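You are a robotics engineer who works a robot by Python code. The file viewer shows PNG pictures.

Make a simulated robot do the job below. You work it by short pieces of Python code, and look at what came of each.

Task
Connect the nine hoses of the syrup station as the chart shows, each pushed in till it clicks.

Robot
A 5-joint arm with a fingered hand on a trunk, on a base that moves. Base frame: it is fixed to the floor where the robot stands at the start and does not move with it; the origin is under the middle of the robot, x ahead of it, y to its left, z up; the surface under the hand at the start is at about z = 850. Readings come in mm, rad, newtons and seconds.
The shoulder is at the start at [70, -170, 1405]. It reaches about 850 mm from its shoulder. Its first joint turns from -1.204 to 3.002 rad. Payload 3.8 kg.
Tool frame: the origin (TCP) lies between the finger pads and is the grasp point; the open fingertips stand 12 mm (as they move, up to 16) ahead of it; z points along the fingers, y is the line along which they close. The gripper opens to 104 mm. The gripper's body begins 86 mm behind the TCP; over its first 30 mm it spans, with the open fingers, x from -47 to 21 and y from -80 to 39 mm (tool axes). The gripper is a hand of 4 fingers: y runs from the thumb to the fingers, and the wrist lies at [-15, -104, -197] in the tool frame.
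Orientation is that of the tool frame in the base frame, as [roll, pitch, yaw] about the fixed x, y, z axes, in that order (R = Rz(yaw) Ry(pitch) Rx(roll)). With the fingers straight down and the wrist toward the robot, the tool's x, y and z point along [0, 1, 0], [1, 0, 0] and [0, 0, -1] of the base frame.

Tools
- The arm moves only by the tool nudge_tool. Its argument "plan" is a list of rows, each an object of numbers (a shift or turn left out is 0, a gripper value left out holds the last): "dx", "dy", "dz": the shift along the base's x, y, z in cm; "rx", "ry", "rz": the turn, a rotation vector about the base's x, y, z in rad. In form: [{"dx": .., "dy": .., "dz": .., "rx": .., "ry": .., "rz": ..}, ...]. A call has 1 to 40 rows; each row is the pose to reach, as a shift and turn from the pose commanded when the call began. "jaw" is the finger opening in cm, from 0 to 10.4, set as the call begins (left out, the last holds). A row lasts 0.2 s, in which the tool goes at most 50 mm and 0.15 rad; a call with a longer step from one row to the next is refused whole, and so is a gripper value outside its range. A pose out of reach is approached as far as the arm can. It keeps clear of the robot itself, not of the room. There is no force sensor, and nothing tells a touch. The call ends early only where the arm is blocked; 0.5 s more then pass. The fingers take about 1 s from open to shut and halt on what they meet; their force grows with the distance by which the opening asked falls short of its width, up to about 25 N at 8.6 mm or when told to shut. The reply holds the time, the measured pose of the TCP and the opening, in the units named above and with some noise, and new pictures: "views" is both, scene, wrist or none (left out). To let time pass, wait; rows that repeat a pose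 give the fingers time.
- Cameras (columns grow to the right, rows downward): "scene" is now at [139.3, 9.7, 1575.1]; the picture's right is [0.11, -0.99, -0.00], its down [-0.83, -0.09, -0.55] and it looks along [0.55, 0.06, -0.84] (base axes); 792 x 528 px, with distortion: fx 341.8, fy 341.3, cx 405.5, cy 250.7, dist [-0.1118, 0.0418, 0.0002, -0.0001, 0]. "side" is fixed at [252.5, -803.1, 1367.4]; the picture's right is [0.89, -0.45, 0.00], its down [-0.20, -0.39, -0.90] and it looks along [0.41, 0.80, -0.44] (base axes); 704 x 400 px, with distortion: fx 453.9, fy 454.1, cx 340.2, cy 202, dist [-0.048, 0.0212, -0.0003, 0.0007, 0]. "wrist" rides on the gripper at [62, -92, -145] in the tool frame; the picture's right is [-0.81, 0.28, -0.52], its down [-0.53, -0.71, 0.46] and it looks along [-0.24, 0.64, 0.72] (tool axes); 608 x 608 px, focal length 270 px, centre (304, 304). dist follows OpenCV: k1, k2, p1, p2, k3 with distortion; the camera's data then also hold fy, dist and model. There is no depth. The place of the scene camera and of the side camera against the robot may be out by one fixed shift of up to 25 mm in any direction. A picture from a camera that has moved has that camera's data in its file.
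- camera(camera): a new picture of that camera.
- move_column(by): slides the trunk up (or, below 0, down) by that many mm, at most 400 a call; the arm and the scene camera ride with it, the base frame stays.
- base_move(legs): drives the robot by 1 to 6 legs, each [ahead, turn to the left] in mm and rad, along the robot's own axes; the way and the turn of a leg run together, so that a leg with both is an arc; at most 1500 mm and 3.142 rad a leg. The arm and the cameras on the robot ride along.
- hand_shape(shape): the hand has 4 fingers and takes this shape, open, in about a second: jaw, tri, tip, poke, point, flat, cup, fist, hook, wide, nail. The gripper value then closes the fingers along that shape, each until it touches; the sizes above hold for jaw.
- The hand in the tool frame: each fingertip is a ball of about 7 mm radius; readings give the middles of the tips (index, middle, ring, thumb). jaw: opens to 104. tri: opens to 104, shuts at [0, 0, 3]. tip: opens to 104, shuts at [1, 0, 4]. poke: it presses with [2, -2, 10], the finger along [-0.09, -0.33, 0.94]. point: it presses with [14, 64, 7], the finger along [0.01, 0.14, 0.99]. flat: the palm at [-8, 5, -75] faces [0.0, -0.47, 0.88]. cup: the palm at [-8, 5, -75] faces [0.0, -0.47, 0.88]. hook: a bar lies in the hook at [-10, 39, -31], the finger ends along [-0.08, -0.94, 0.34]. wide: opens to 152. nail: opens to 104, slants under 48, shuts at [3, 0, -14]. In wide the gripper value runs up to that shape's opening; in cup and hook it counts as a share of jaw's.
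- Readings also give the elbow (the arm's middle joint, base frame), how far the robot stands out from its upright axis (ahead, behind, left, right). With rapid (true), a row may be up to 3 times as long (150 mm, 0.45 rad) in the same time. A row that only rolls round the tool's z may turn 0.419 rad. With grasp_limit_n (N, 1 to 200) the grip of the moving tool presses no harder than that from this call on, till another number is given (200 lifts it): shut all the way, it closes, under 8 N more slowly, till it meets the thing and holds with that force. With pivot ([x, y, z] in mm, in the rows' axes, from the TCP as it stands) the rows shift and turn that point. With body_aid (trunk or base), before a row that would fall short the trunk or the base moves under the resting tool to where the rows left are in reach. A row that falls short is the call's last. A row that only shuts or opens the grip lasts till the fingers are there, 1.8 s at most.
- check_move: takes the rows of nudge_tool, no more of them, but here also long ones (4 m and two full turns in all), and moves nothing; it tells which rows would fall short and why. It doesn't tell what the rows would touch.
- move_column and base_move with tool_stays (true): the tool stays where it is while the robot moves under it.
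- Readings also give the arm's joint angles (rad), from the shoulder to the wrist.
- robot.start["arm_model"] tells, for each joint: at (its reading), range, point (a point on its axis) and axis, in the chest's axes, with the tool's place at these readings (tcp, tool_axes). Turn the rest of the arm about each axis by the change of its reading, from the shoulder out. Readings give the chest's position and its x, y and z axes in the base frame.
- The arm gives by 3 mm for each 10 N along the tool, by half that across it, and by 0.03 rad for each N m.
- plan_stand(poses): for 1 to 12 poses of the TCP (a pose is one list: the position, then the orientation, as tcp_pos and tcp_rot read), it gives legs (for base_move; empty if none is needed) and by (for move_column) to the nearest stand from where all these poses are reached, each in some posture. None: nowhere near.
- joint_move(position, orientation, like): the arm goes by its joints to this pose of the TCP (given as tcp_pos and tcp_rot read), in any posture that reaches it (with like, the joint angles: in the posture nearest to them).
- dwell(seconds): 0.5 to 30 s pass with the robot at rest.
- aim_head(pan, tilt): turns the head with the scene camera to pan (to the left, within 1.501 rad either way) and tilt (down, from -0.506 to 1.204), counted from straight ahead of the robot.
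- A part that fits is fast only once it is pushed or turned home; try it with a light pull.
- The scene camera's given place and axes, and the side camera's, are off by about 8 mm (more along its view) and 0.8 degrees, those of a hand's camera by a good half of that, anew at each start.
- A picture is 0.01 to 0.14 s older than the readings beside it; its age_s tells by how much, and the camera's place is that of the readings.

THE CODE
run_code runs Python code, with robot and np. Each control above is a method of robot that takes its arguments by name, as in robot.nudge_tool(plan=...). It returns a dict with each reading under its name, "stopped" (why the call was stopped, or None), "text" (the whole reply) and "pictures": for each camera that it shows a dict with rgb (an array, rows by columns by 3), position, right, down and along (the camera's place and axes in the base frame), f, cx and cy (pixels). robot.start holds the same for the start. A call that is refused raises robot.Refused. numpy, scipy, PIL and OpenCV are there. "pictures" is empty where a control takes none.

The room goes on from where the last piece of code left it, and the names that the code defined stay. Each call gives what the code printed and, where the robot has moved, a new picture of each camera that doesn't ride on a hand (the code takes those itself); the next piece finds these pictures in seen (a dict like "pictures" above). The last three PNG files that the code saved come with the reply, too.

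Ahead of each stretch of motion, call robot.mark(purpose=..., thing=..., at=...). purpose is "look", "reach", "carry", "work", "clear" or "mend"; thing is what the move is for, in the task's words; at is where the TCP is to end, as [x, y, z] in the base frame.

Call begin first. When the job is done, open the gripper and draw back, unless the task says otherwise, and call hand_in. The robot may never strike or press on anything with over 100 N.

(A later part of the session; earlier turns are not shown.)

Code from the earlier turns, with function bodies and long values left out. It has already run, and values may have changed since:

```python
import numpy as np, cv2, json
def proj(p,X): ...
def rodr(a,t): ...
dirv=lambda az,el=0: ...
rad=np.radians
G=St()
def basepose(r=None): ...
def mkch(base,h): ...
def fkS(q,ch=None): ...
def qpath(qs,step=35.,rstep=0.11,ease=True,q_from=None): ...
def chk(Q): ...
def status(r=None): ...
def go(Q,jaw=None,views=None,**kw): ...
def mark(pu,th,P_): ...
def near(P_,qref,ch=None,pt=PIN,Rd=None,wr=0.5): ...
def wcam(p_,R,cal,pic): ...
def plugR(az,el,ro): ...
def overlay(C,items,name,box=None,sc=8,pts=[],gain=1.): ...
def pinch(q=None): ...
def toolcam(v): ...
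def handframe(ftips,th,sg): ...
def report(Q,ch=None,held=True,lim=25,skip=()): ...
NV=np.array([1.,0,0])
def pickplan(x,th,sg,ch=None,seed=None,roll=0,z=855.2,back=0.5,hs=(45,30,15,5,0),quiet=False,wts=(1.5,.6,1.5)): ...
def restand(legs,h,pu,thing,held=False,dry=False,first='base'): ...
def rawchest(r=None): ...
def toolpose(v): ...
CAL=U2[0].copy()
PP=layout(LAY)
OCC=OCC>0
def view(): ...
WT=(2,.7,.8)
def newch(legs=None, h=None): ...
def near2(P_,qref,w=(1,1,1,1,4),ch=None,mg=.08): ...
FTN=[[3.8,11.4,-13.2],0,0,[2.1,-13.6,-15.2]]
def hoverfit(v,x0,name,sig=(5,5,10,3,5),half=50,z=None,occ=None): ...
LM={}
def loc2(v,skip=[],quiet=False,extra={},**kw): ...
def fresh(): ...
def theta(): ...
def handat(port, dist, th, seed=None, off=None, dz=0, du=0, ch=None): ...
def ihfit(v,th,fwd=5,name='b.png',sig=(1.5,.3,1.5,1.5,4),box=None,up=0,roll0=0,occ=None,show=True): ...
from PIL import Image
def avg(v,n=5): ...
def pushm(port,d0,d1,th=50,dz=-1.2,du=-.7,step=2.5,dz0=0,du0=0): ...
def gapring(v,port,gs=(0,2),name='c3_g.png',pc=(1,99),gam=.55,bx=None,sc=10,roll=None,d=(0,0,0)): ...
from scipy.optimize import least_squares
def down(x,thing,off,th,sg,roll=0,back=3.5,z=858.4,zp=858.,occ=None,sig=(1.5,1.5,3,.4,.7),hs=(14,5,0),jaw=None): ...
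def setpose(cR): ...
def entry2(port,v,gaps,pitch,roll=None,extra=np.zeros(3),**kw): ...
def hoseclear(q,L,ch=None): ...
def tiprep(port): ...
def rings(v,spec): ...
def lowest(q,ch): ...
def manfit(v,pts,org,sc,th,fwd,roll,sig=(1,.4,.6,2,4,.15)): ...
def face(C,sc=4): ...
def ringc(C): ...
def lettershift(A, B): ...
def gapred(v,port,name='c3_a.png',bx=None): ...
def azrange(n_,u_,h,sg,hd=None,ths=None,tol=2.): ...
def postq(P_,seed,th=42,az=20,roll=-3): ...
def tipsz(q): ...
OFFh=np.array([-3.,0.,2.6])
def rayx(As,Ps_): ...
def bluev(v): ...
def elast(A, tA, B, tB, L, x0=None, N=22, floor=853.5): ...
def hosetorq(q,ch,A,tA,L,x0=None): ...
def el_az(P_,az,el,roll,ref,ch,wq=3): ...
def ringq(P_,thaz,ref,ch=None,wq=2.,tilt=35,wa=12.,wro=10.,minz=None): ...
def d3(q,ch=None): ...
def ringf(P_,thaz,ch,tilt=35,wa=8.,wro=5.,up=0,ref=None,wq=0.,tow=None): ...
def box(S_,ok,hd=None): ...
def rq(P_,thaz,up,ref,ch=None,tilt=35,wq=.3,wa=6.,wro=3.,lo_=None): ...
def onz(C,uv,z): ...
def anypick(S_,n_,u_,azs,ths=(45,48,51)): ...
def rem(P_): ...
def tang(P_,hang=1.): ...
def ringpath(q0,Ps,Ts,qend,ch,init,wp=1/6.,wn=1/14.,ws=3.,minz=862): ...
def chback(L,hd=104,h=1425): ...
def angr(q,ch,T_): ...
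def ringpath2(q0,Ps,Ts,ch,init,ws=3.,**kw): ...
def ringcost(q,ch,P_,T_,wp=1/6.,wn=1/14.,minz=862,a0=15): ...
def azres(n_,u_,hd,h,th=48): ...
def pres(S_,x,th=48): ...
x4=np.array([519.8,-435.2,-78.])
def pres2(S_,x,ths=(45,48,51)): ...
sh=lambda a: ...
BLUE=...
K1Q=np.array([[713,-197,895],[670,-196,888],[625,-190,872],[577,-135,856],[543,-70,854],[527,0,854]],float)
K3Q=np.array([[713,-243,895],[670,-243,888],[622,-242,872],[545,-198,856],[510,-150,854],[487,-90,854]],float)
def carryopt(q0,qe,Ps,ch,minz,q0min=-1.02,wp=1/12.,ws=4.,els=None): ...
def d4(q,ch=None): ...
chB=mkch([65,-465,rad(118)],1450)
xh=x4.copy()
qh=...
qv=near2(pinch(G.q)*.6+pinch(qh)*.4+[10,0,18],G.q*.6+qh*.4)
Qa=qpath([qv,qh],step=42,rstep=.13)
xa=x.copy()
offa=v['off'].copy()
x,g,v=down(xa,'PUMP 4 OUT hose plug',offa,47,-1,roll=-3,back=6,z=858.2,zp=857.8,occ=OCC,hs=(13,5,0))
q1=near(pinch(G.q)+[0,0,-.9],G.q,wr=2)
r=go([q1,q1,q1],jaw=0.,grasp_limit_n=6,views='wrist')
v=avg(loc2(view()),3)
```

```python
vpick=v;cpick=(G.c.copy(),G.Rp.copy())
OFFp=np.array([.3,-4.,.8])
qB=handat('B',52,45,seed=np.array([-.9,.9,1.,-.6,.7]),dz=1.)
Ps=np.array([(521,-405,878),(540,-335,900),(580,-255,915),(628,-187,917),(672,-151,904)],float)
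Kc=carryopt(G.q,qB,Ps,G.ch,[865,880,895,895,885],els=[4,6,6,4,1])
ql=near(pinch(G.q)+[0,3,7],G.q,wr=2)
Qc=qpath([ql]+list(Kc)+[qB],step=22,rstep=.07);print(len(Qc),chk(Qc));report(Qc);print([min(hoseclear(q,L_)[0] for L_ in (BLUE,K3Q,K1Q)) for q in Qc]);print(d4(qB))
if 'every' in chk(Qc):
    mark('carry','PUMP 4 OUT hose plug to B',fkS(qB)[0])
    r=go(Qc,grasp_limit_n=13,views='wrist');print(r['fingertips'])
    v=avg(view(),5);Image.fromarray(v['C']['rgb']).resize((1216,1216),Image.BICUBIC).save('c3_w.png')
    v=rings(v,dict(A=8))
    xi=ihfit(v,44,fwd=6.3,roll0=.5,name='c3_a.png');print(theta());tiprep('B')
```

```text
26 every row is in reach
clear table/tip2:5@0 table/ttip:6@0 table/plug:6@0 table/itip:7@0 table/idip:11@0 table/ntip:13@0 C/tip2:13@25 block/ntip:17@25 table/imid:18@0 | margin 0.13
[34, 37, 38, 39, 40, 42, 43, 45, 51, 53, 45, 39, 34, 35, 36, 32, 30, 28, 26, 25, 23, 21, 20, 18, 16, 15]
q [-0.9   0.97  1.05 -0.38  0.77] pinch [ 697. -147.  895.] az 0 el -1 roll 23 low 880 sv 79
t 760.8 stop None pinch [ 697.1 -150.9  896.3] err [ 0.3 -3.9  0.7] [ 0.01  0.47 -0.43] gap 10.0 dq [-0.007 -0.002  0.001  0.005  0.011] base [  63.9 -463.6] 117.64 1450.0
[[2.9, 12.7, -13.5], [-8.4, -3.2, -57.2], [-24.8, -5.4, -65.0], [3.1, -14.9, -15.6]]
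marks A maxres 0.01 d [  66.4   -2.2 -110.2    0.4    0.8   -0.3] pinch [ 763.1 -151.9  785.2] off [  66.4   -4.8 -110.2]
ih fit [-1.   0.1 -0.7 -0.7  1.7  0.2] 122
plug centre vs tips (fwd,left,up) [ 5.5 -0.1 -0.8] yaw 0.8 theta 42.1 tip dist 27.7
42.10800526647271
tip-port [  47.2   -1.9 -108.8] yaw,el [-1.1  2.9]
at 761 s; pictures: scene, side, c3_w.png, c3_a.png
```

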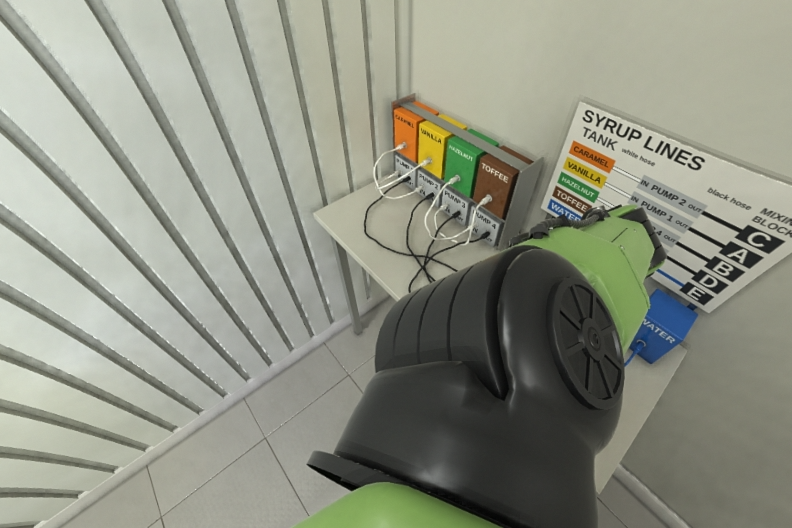

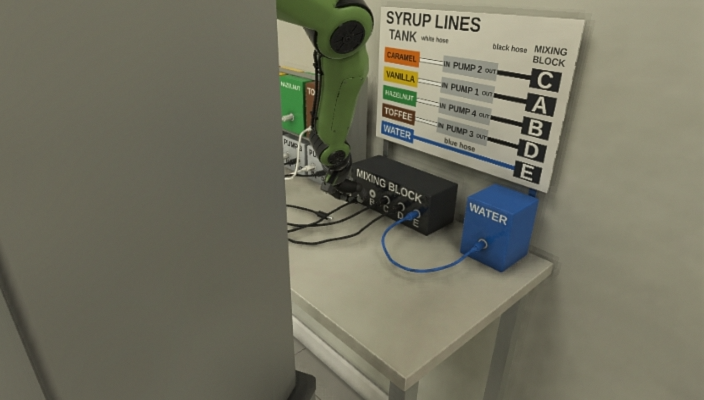

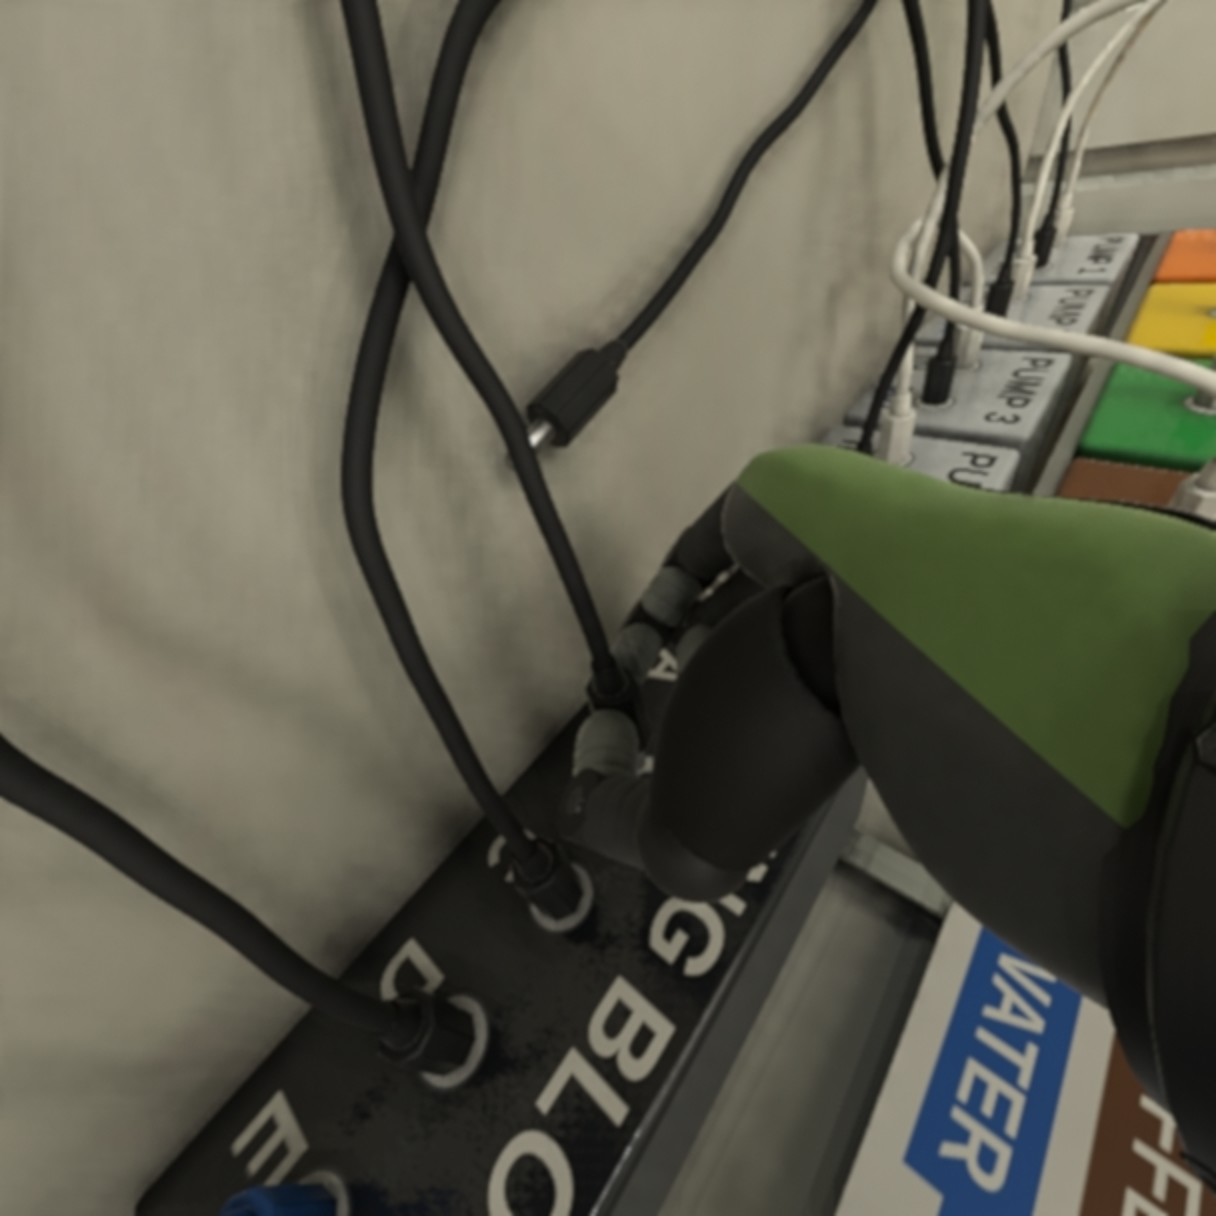

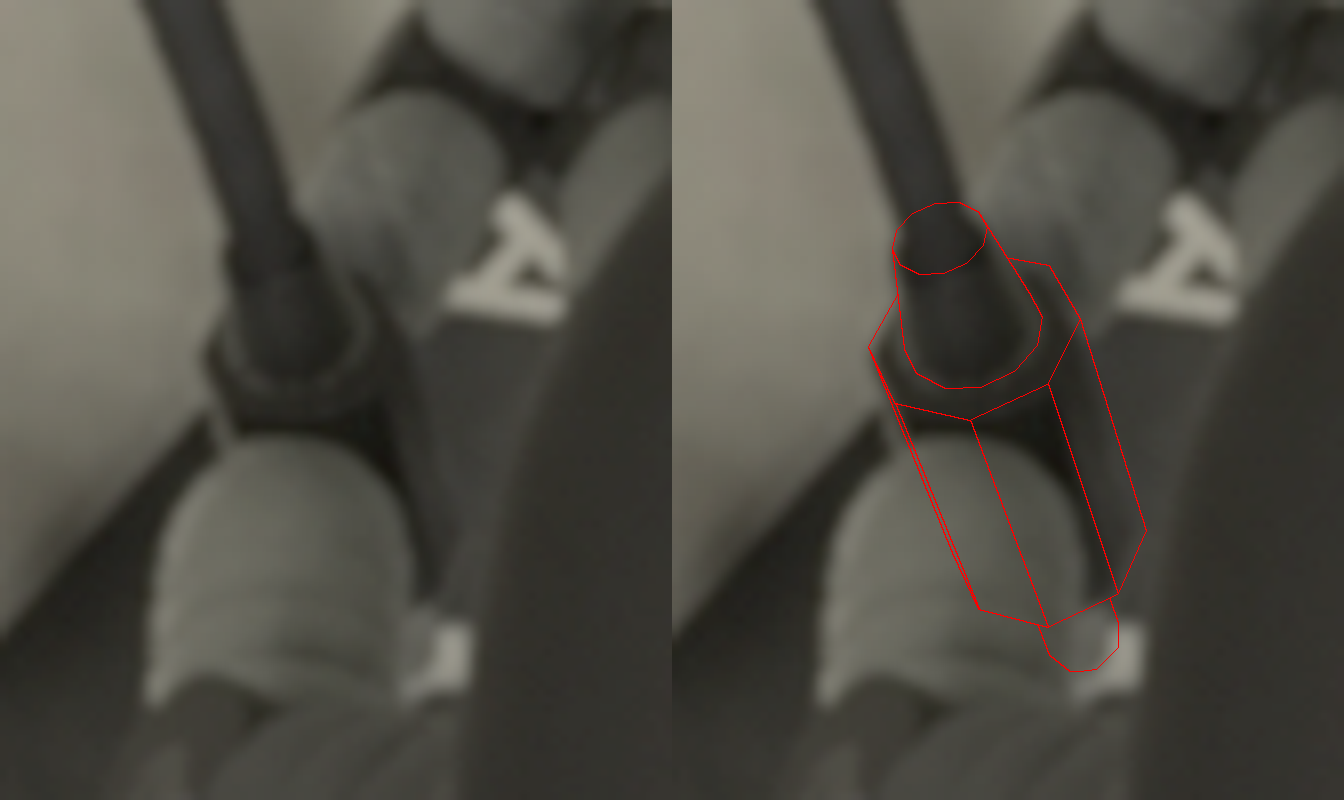

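```python
print(list(LM.keys()))
v['obs']={};v['T']=toolpose(v);v['C']=wcam(*v['T'],CAL,v['p']);loc2(v)
def ringshow(v,ks,name,sc=9,h=24):
    ims=[];t=np.linspace(0,2*np.pi,48)
    for k in ks:
        uv=proj(v['C'],PP[k])[0].round().astype(int);bx=(uv[0]-h,uv[1]-h,uv[0]+h,uv[1]+h)
        im=np.array(Image.fromarray((255*(v['p']['rgb']/255.)**.7).astype(np.uint8)).crop(bx).resize((2*h*sc,2*h*sc),Image.BICUBIC))
        for a_ in (proj(v['C'],PP[k]+np.c_[0*t,10.6*np.cos(t),10.6*np.sin(t)])-[bx[0],bx[1]]+.5)*sc: cv2.circle(im,tuple(a_.round().astype(int).tolist()),1,(0,255,0),-1)
        ims.append(im)
    Image.fromarray(np.hstack(ims)).save(name)
ringshow(v,['B','C','D'],'c3_b.png')
```

```text
['p1a', 'p1b', 'p1m', 'p1i', 'p1o', 'p2a', 'p2b', 'p2m', 'p3a', 'p3b', 'p3m', 'p3i', 'p3o', 'p4a', 'p4b', 'p4m', 'p4i', 'p4o', 'p2i', 'm0', 'm1', 'm2', 'm3', 'lB', 'lC', 'lD', 'lE']
marks m2 maxres 0.05 d [ 0.  -1.4  0.5  0.1 -0.1 -0.2] pinch [ 696.6 -151.1  895.9] off [-0.1 -4.   0.4]
at 761 s; pictures: c3_b.png
```

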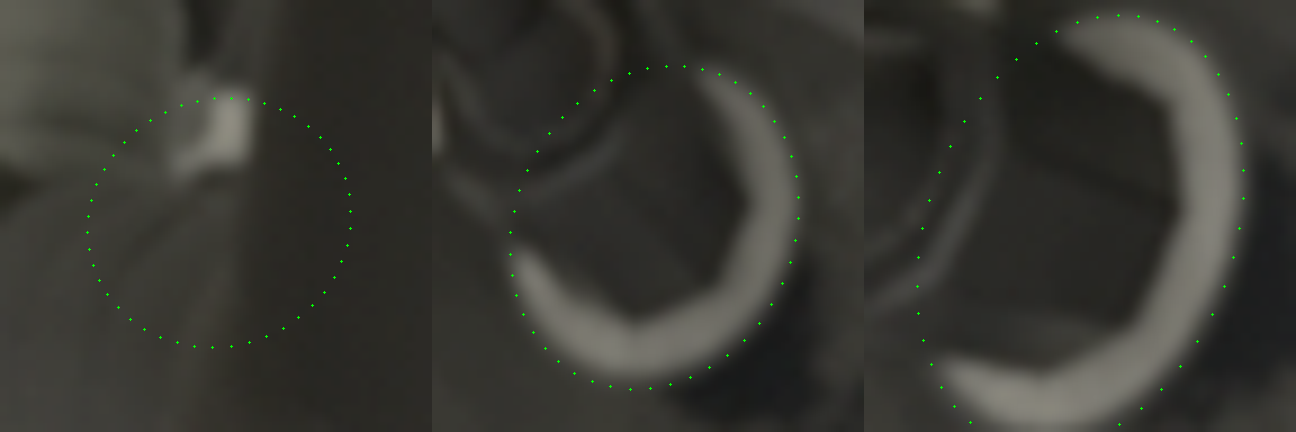

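```python
from scipy.ndimage import map_coordinates
def arcfit(v,k,r0=10.4,show=False):
    I=v['avg'].mean(2);C=v['C'];P0=PP[k];rs=np.arange(8.,13.5,.1);pts=[]
    for t in np.linspace(0,2*np.pi,72,endpoint=False):
        e=np.array([0,np.cos(t),np.sin(t)]);uv=proj(C,P0+rs[:,None]*e)
        if uv.min()<2 or uv.max()>605: continue
        g=map_coordinates(I,[uv[:,1],uv[:,0]],order=3);pk=g[:25].max();bg=np.median(g[-10:])
        if pk<bg+32 or g[-10:].max()>bg+9: continue
        j=g[:25].argmax();m=(pk+bg)/2;kk=j+np.argmax(g[j:]<m);r_=rs[kk-1]+.1*(g[kk-1]-m)/(g[kk-1]-g[kk]);pts.append(r_*e[1:])
    pts=np.array(pts)
    if len(pts)<10: return None
    so=least_squares(lambda x:np.r_[np.linalg.norm(pts-x[:2],axis=1)-x[2],(x[2]-r0)*2],[0,0,r0],loss='soft_l1',f_scale=.1)
    print(k,len(pts),so.x.round(2),'rms',np.sqrt(np.mean(so.fun**2)).round(2));return proj(C,P0+[0,*so.x[:2]])[0]
def locarc(v,ks):
    v['obs']={};v['T']=toolpose(v);v['C']=wcam(*v['T'],CAL,v['p']);loc2(v,quiet=True,skip=['A','B'])
    ex={k:arcfit(v,k) for k in ks};ex={k:u_ for k,u_ in ex.items() if u_ is not None};loc2(v,extra=ex,skip=['A','B']);v['C']['rgb']=v['p']['rgb'];return v
v=locarc(v,['C','D']);tiprep('B')
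def ihpose(v,fwd,left,up,th,yaw,roll):
    ft=np.array(v['r']['fingertips']);f2=[ft[0]*.5+np.array(FTN[0])*.5,0,0,ft[3]*.5+np.array(FTN[3])*.5];m_,F=handframe(f2,rad(th),G.sg)
    R=F@plugR(rad(yaw),0,0);return m_+R@np.array([fwd,left,up]),R@rodr(NV,roll)
def ihshow(v,poses,name,bx=(285,318,330,388),sc=13,rng_=(15,110),gam=.7):
    C=toolcam(v);C=dict(C);C['rgb']=(np.clip((v['avg']-rng_[0])/(rng_[1]-rng_[0]),0,1)**gam*255).astype(np.uint8);ims=[]
    for i,p_ in enumerate(poses):
        im=overlay(C,[p_],None,box=bx,sc=sc);w=im.shape[1]//2
        if i==0: ims.append(im[:,:w])
        ims.append(im[:,w:])
    Image.fromarray(np.hstack(ims)).save(name)
pfit=(G.c.copy(),G.Rp.copy())
ihshow(v,[pfit,ihpose(v,5.3,-.2,-.95,44.3,-.7,.2)],'c3_a.png',sc=12)
ihshow(vpick,[cpick],'c3_b.png',sc=12,rng_=(15,150))
```

```text
C 47 [ 0.4  -0.34 10.33] rms 0.13
D 47 [ 0.28 -0.16 10.23] rms 0.1
marks C D p3b m2 maxres 0.77 d [ 0.8 -1.7  0.5  0.6  0.  -2.4] pinch [ 697.4 -151.3  895.9] off [ 0.7 -4.2  0.4]
tip-port [-18.4  -1.4   1.9] yaw,el [-1.3  3. ]
at 761 s; pictures: c3_a.png, c3_b.png
```

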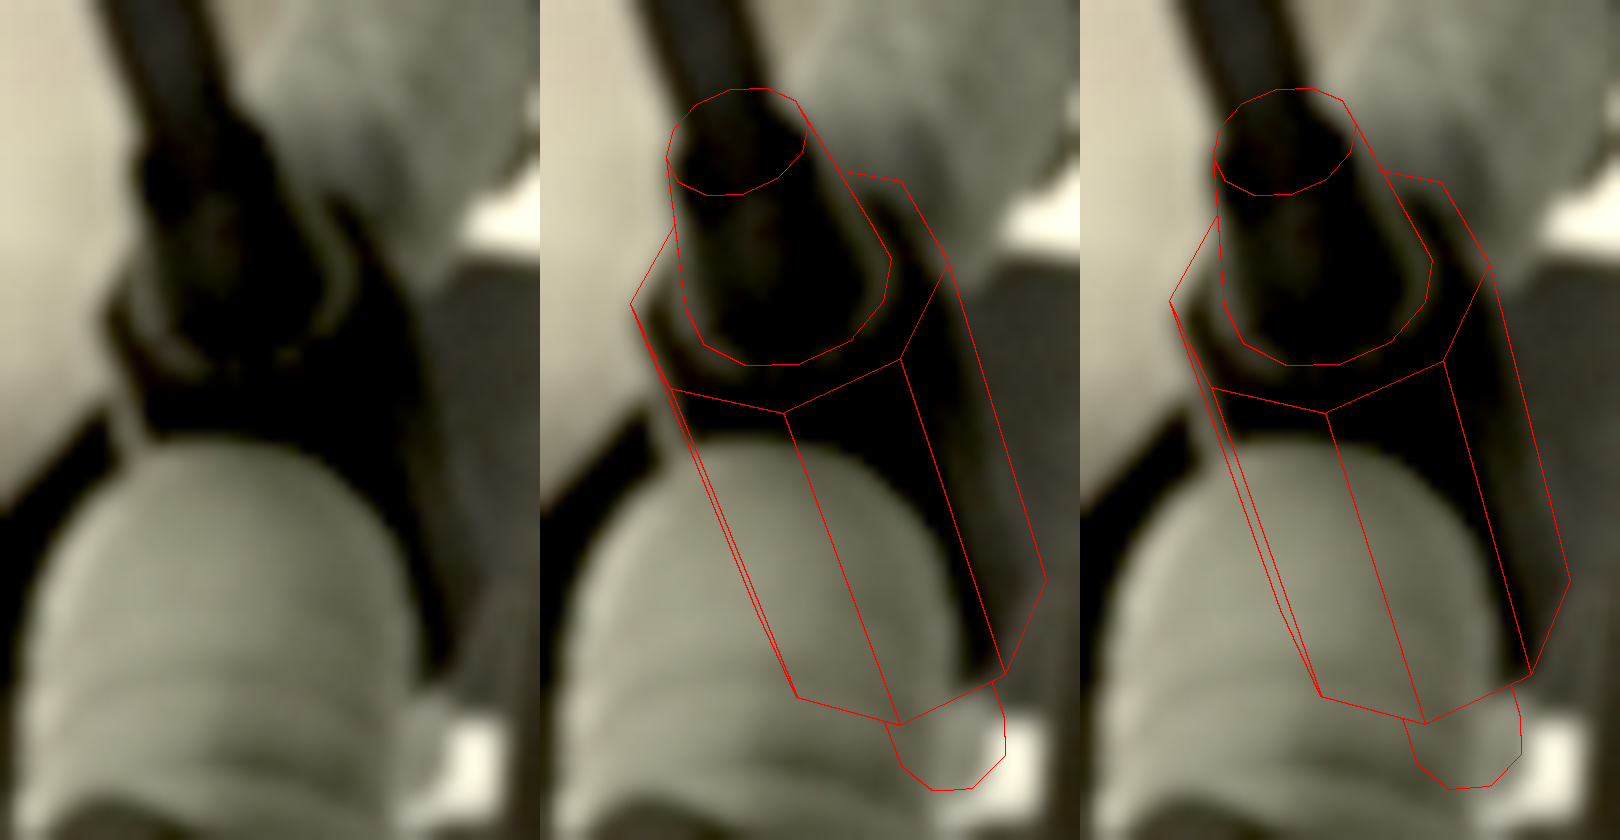

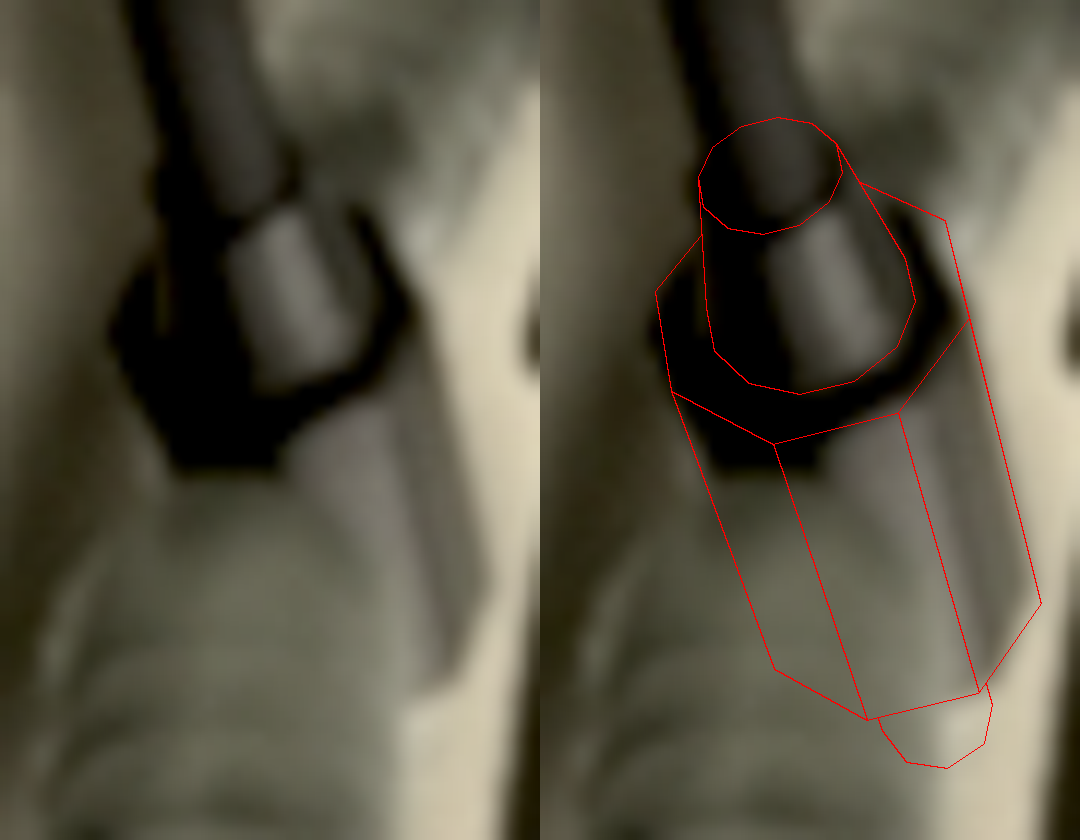

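```python
setpose(ihpose(v,5.4,-.2,-.9,43.5,-.3,.2));tiprep('B')
Qe=entry2('B',v,[12,7.5,4.5,2.5],0.5,wr=0);print(chk(Qe));report(Qe,skip=('B',),lim=12)
mark('work','PUMP 4 OUT hose plug into B',fkS(Qe[-1])[0])
r=go(Qe,views='wrist');print(r['fingertips'])
v=locarc(avg(view(),5),['C','D']);tiprep('B')
ihshow(v,[(G.c,G.Rp)],'c3_a.png',sc=12)
def tipshow(v,port,name='c3_b.png',bx=(300,355,335,395),sc=20,rng_=(15,150),gam=.8):
    C=dict(v['C']);C['rgb']=(np.clip((v['avg']-rng_[0])/(rng_[1]-rng_[0]),0,1)**gam*255).astype(np.uint8);Tp,TR=v['T']
    im=overlay(C,[(Tp+TR@G.c,TR@G.Rp)],None,box=bx,sc=sc).copy();t=np.linspace(0,2*np.pi,60);w=im.shape[1]//2
    for R_ in (3.8,10.4):
        for a_ in (proj(C,PP[port]+np.c_[0*t,R_*np.cos(t),R_*np.sin(t)])-[bx[0],bx[1]]+.5)*sc+[w,0]: cv2.circle(im,tuple(a_.round().astype(int).tolist()),2,(0,255,0),-1)
    Image.fromarray(im).save(name)
tipshow(v,'B')
```

```text
tip-port [-18.4  -1.6   1. ] yaw,el [-1.5  1.7]
12 [-0.89  0.96  1.   -0.32  0.75] yaw,pitch [-0.   1.1] roll 23.6
7.5 [-0.88  0.96  0.97 -0.29  0.75] yaw,pitch [0.  0.5] roll 23.1
4.5 [-0.87  0.96  0.95 -0.27  0.75] yaw,pitch [-0.   0.5] roll 23.0
2.5 [-0.87  0.96  0.94 -0.26  0.74] yaw,pitch [0.  0.5] roll 22.9
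every row is in reach
clear block/ntip:2@3 C/tip2:11@3 | margin 0.27
t 761.8 stop None pinch [ 714.1 -151.8  896.1] err [ 1.6 -5.6  1. ] [-0.15  0.25 -0.23] gap 10.0 dq [-0.008 -0.002  0.003 -0.     0.007] base [  63.9 -463.6] 117.64 1450.0
[[2.9, 12.7, -13.5], [-8.4, -3.2, -57.2], [-24.8, -5.4, -65.0], [3.1, -14.9, -15.6]]
C 38 [-0.22 -0.82 10.2 ] rms 0.14
D 50 [-0.2  -0.77 10.2 ] rms 0.1
marks C D maxres 0.03 d [-0.   0.2  0.8  0.2 -0.1 -0.2] pinch [ 713.3 -150.1  896.3] off [ 0.8 -3.9  1.2]
tip-port [-2.4  0.6  0.9] yaw,el [0.3 0.8]
at 762 s; pictures: scene, side, c3_a.png, c3_b.png
```

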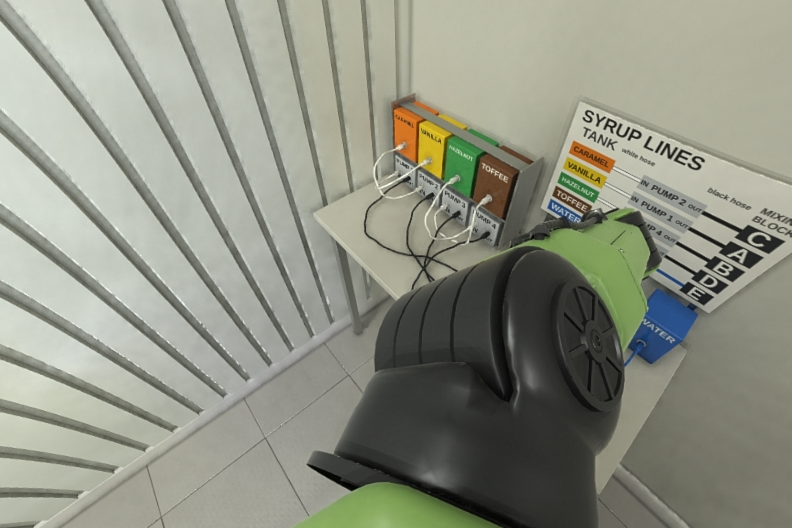

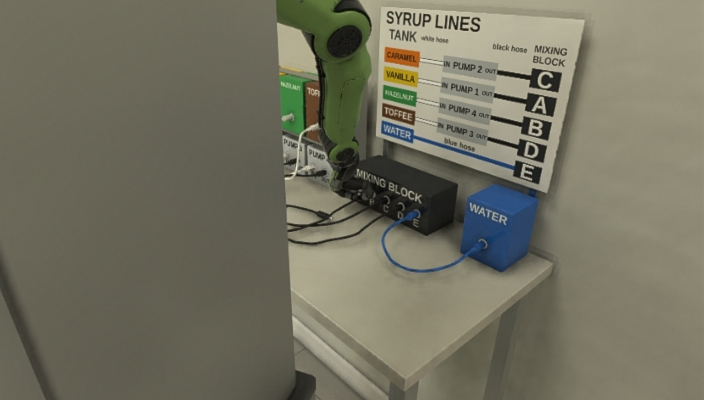

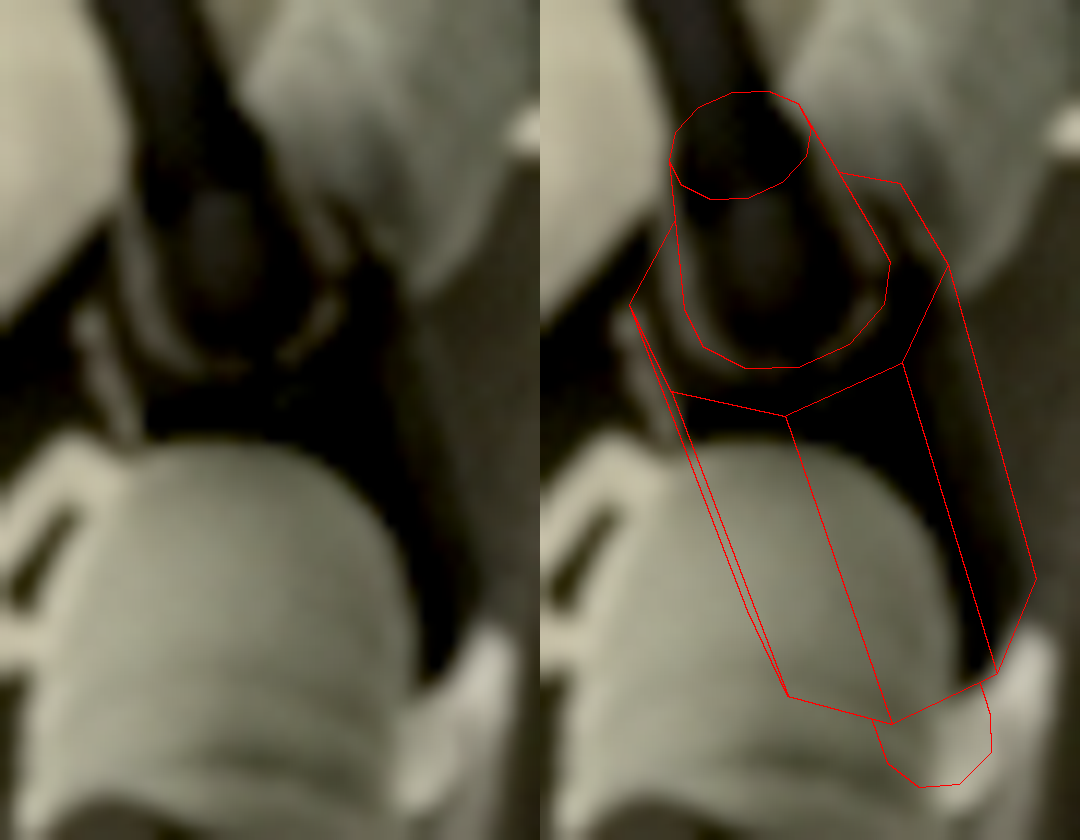

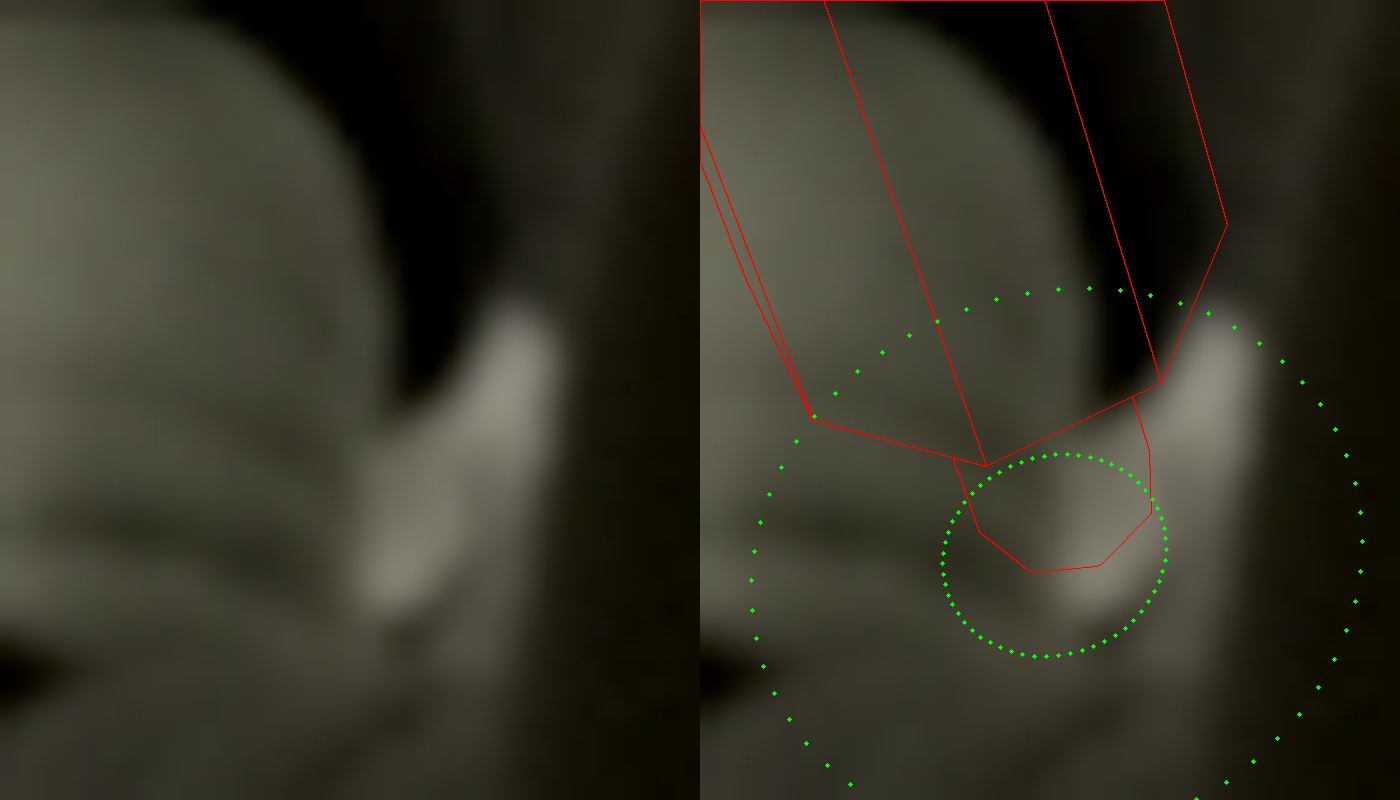

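```python
vB0=v
Qe=entry2('B',v,[1.8,.3,-1.5,-3.5,-6],0.3,wr=0,extra=np.array([0,.25,-.25]));print(chk(Qe))
r=go(Qe,views='wrist');print(r['fingertips'])
v=locarc(avg(view(),5),['C','D']);tiprep('B')
ihshow(v,[(G.c,G.Rp)],'c3_a.png',sc=12);tipshow(v,'B')
```

```text
1.8 [-0.86  0.95  0.93 -0.25  0.74] yaw,pitch [-0.   0.5] roll 22.6
0.3 [-0.86  0.95  0.92 -0.24  0.75] yaw,pitch [0.  0.3] roll 22.4
-1.5 [-0.85  0.95  0.91 -0.23  0.74] yaw,pitch [0.  0.3] roll 22.3
-3.5 [-0.85  0.95  0.9  -0.22  0.74] yaw,pitch [0.  0.3] roll 22.2
-6 [-0.84  0.95  0.88 -0.21  0.73] yaw,pitch [0.  0.3] roll 22.0
every row is in reach
t 763.3 stop None pinch [ 721.  -150.7  895.7] err [-0.1 -4.4  1.3] [ 0.02  0.45 -0.32] gap 10.1 dq [-0.005 -0.004  0.002  0.006  0.007] base [  63.9 -463.6] 117.64 1450.0
[[3.7, 12.4, -12.2], [-9.9, -2.5, -58.0], [-25.0, -4.2, -65.1], [3.1, -14.9, -15.6]]
C 34 [ 0.18 -0.21 10.38] rms 0.13
D 47 [ 0.04 -0.06 10.18] rms 0.09
marks C D p4a maxres 0.18 d [ 0.6 -0.3 -0.5  0.3 -0.2  0.6] pinch [ 720.7 -150.2  894.8] off [-0.3 -3.8  0.5]
tip-port [ 4.9  0.3 -1.1] yaw,el [-0.   0.1]
at 763 s; pictures: scene, side, c3_a.png, c3_b.png
```

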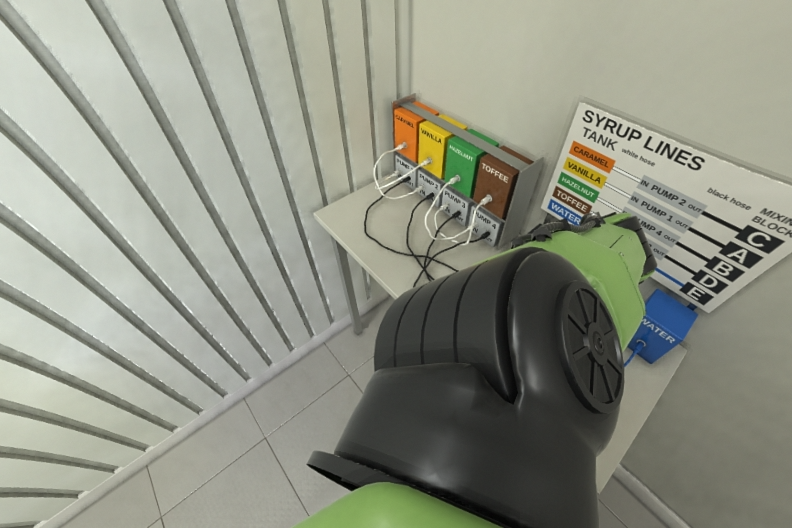

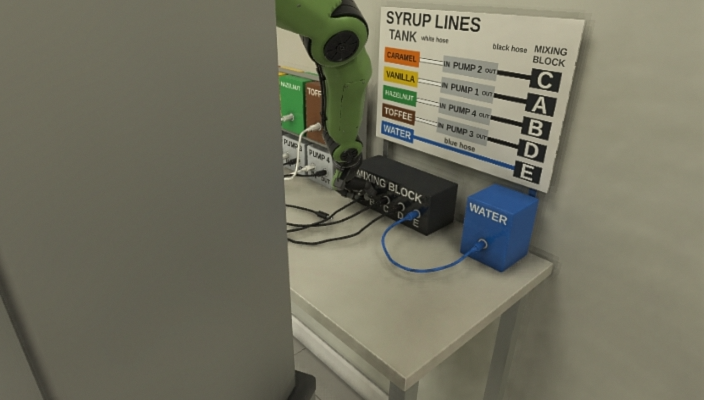

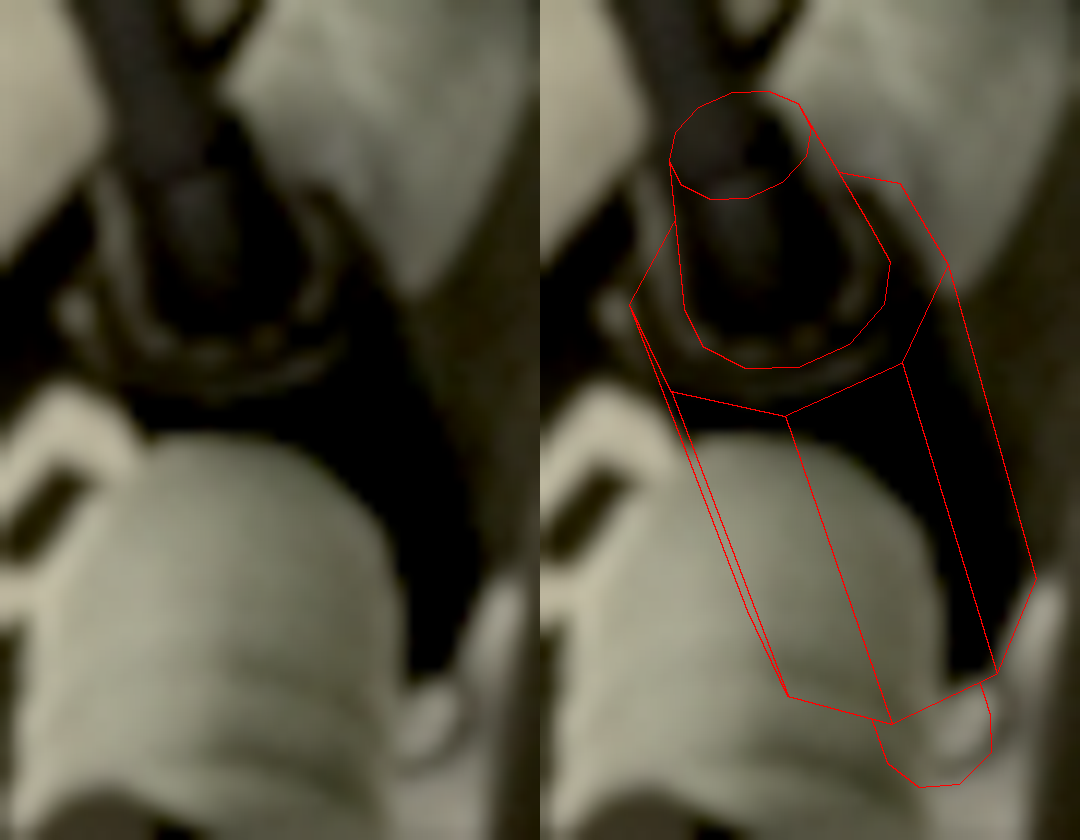

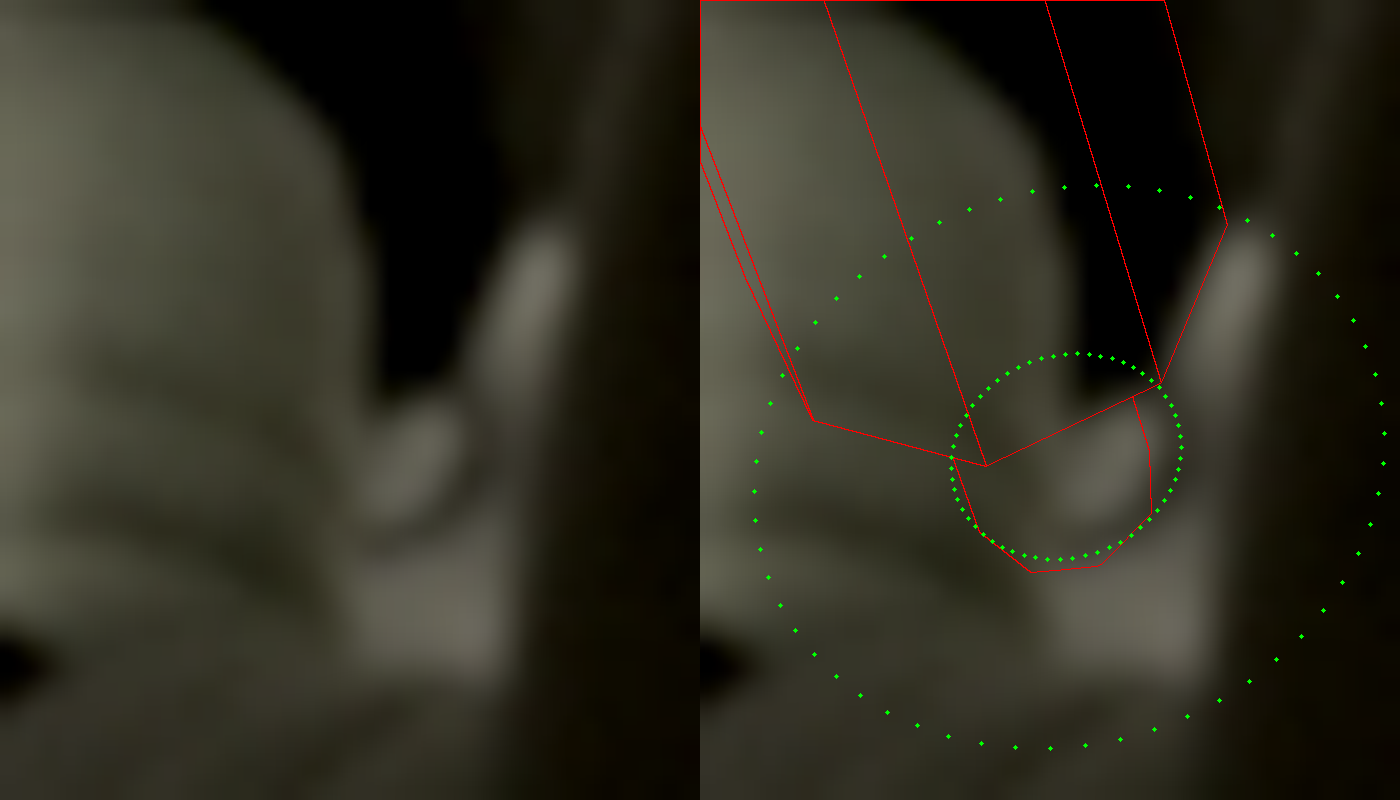

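```python
OFFp=np.array([.2,-3.9,.7])
Q1=[];q=G.q
for d_,th_,dz,du in [(26.5,45,.7,.2),(24.3,47,.7,0),(22,49,.6,-.2),(19.5,50.5,.5,-.4)]:
    q=handat('B',d_,th_,q,dz=dz,du=du);Q1.append(q);print(d4(q))
report(Q1,held=False,skip=('B',),lim=12);print(chk(Q1))
r=go(Q1)
Q2=[G.q]+pushm('B',19.5,6,51.5,dz=.4,du=-2.1,dz0=.4,du0=-.5);print(chk(Q2))
r=go(Q2,grasp_limit_n=24,views='wrist');print(r['fingertips'])
v=locarc(avg(view(),5),['C','D'])
gapring(v,'B',(0,2,4),'c3_g.png',roll=0,sc=7,gam=.8)
Image.fromarray(v['p']['rgb']).resize((1216,1216),Image.BICUBIC).save('c3_w.png')
```

```text
q [-0.83  0.95  0.89 -0.26  0.73] pinch [ 722. -147.  895.] az 0 el 2 roll 22 low 880 sv 69
q [-0.82  0.94  0.89 -0.29  0.68] pinch [ 724. -147.  895.] az 0 el 3 roll 23 low 879 sv 69
q [-0.8   0.93  0.88 -0.31  0.63] pinch [ 727. -147.  895.] az 1 el 5 roll 25 low 878 sv 68
q [-0.79  0.93  0.87 -0.32  0.58] pinch [ 729. -148.  895.] az 2 el 6 roll 26 low 878 sv 67
clear C/tip2:8@0 block/rpip:9@3 block/rdip:10@3 block/ttip:11@3 | margin 0.32
every row is in reach
t 764.5 stop None pinch [ 726.5 -152.4  895.2] err [-2.9 -5.   0. ] [ 0.18  0.6  -0.7 ] gap 9.9 dq [-0.006 -0.003  0.01  -0.005  0.016] base [  63.9 -463.6] 117.64 1450.0
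every row is in reach
t 766.4 stop None pinch [ 734.8 -150.3  894.7] err [-8.1 -1.1 -0.4] [ 0.22  0.56 -0.26] gap 11.1 dq [-0.009 -0.004  0.031 -0.019  0.014] base [  63.9 -463.6] 117.64 1450.0
[[3.3, 10.8, -13.7], [-9.9, -2.5, -58.0], [-25.0, -4.2, -65.1], [5.3, -15.0, -14.3]]
C 46 [ 0.62 -0.23 10.18] rms 0.12
D 47 [ 0.86 -0.26 10.12] rms 0.1
marks C D p4a m2 maxres 0.86 d [-0.4 -0.7  1.  -1.1  0.  -1.3] pinch [ 733.4 -149.7  895.2] off [-9.4 -0.4  0.3]
at 766 s; pictures: scene, side, c3_g.png, c3_w.png
```

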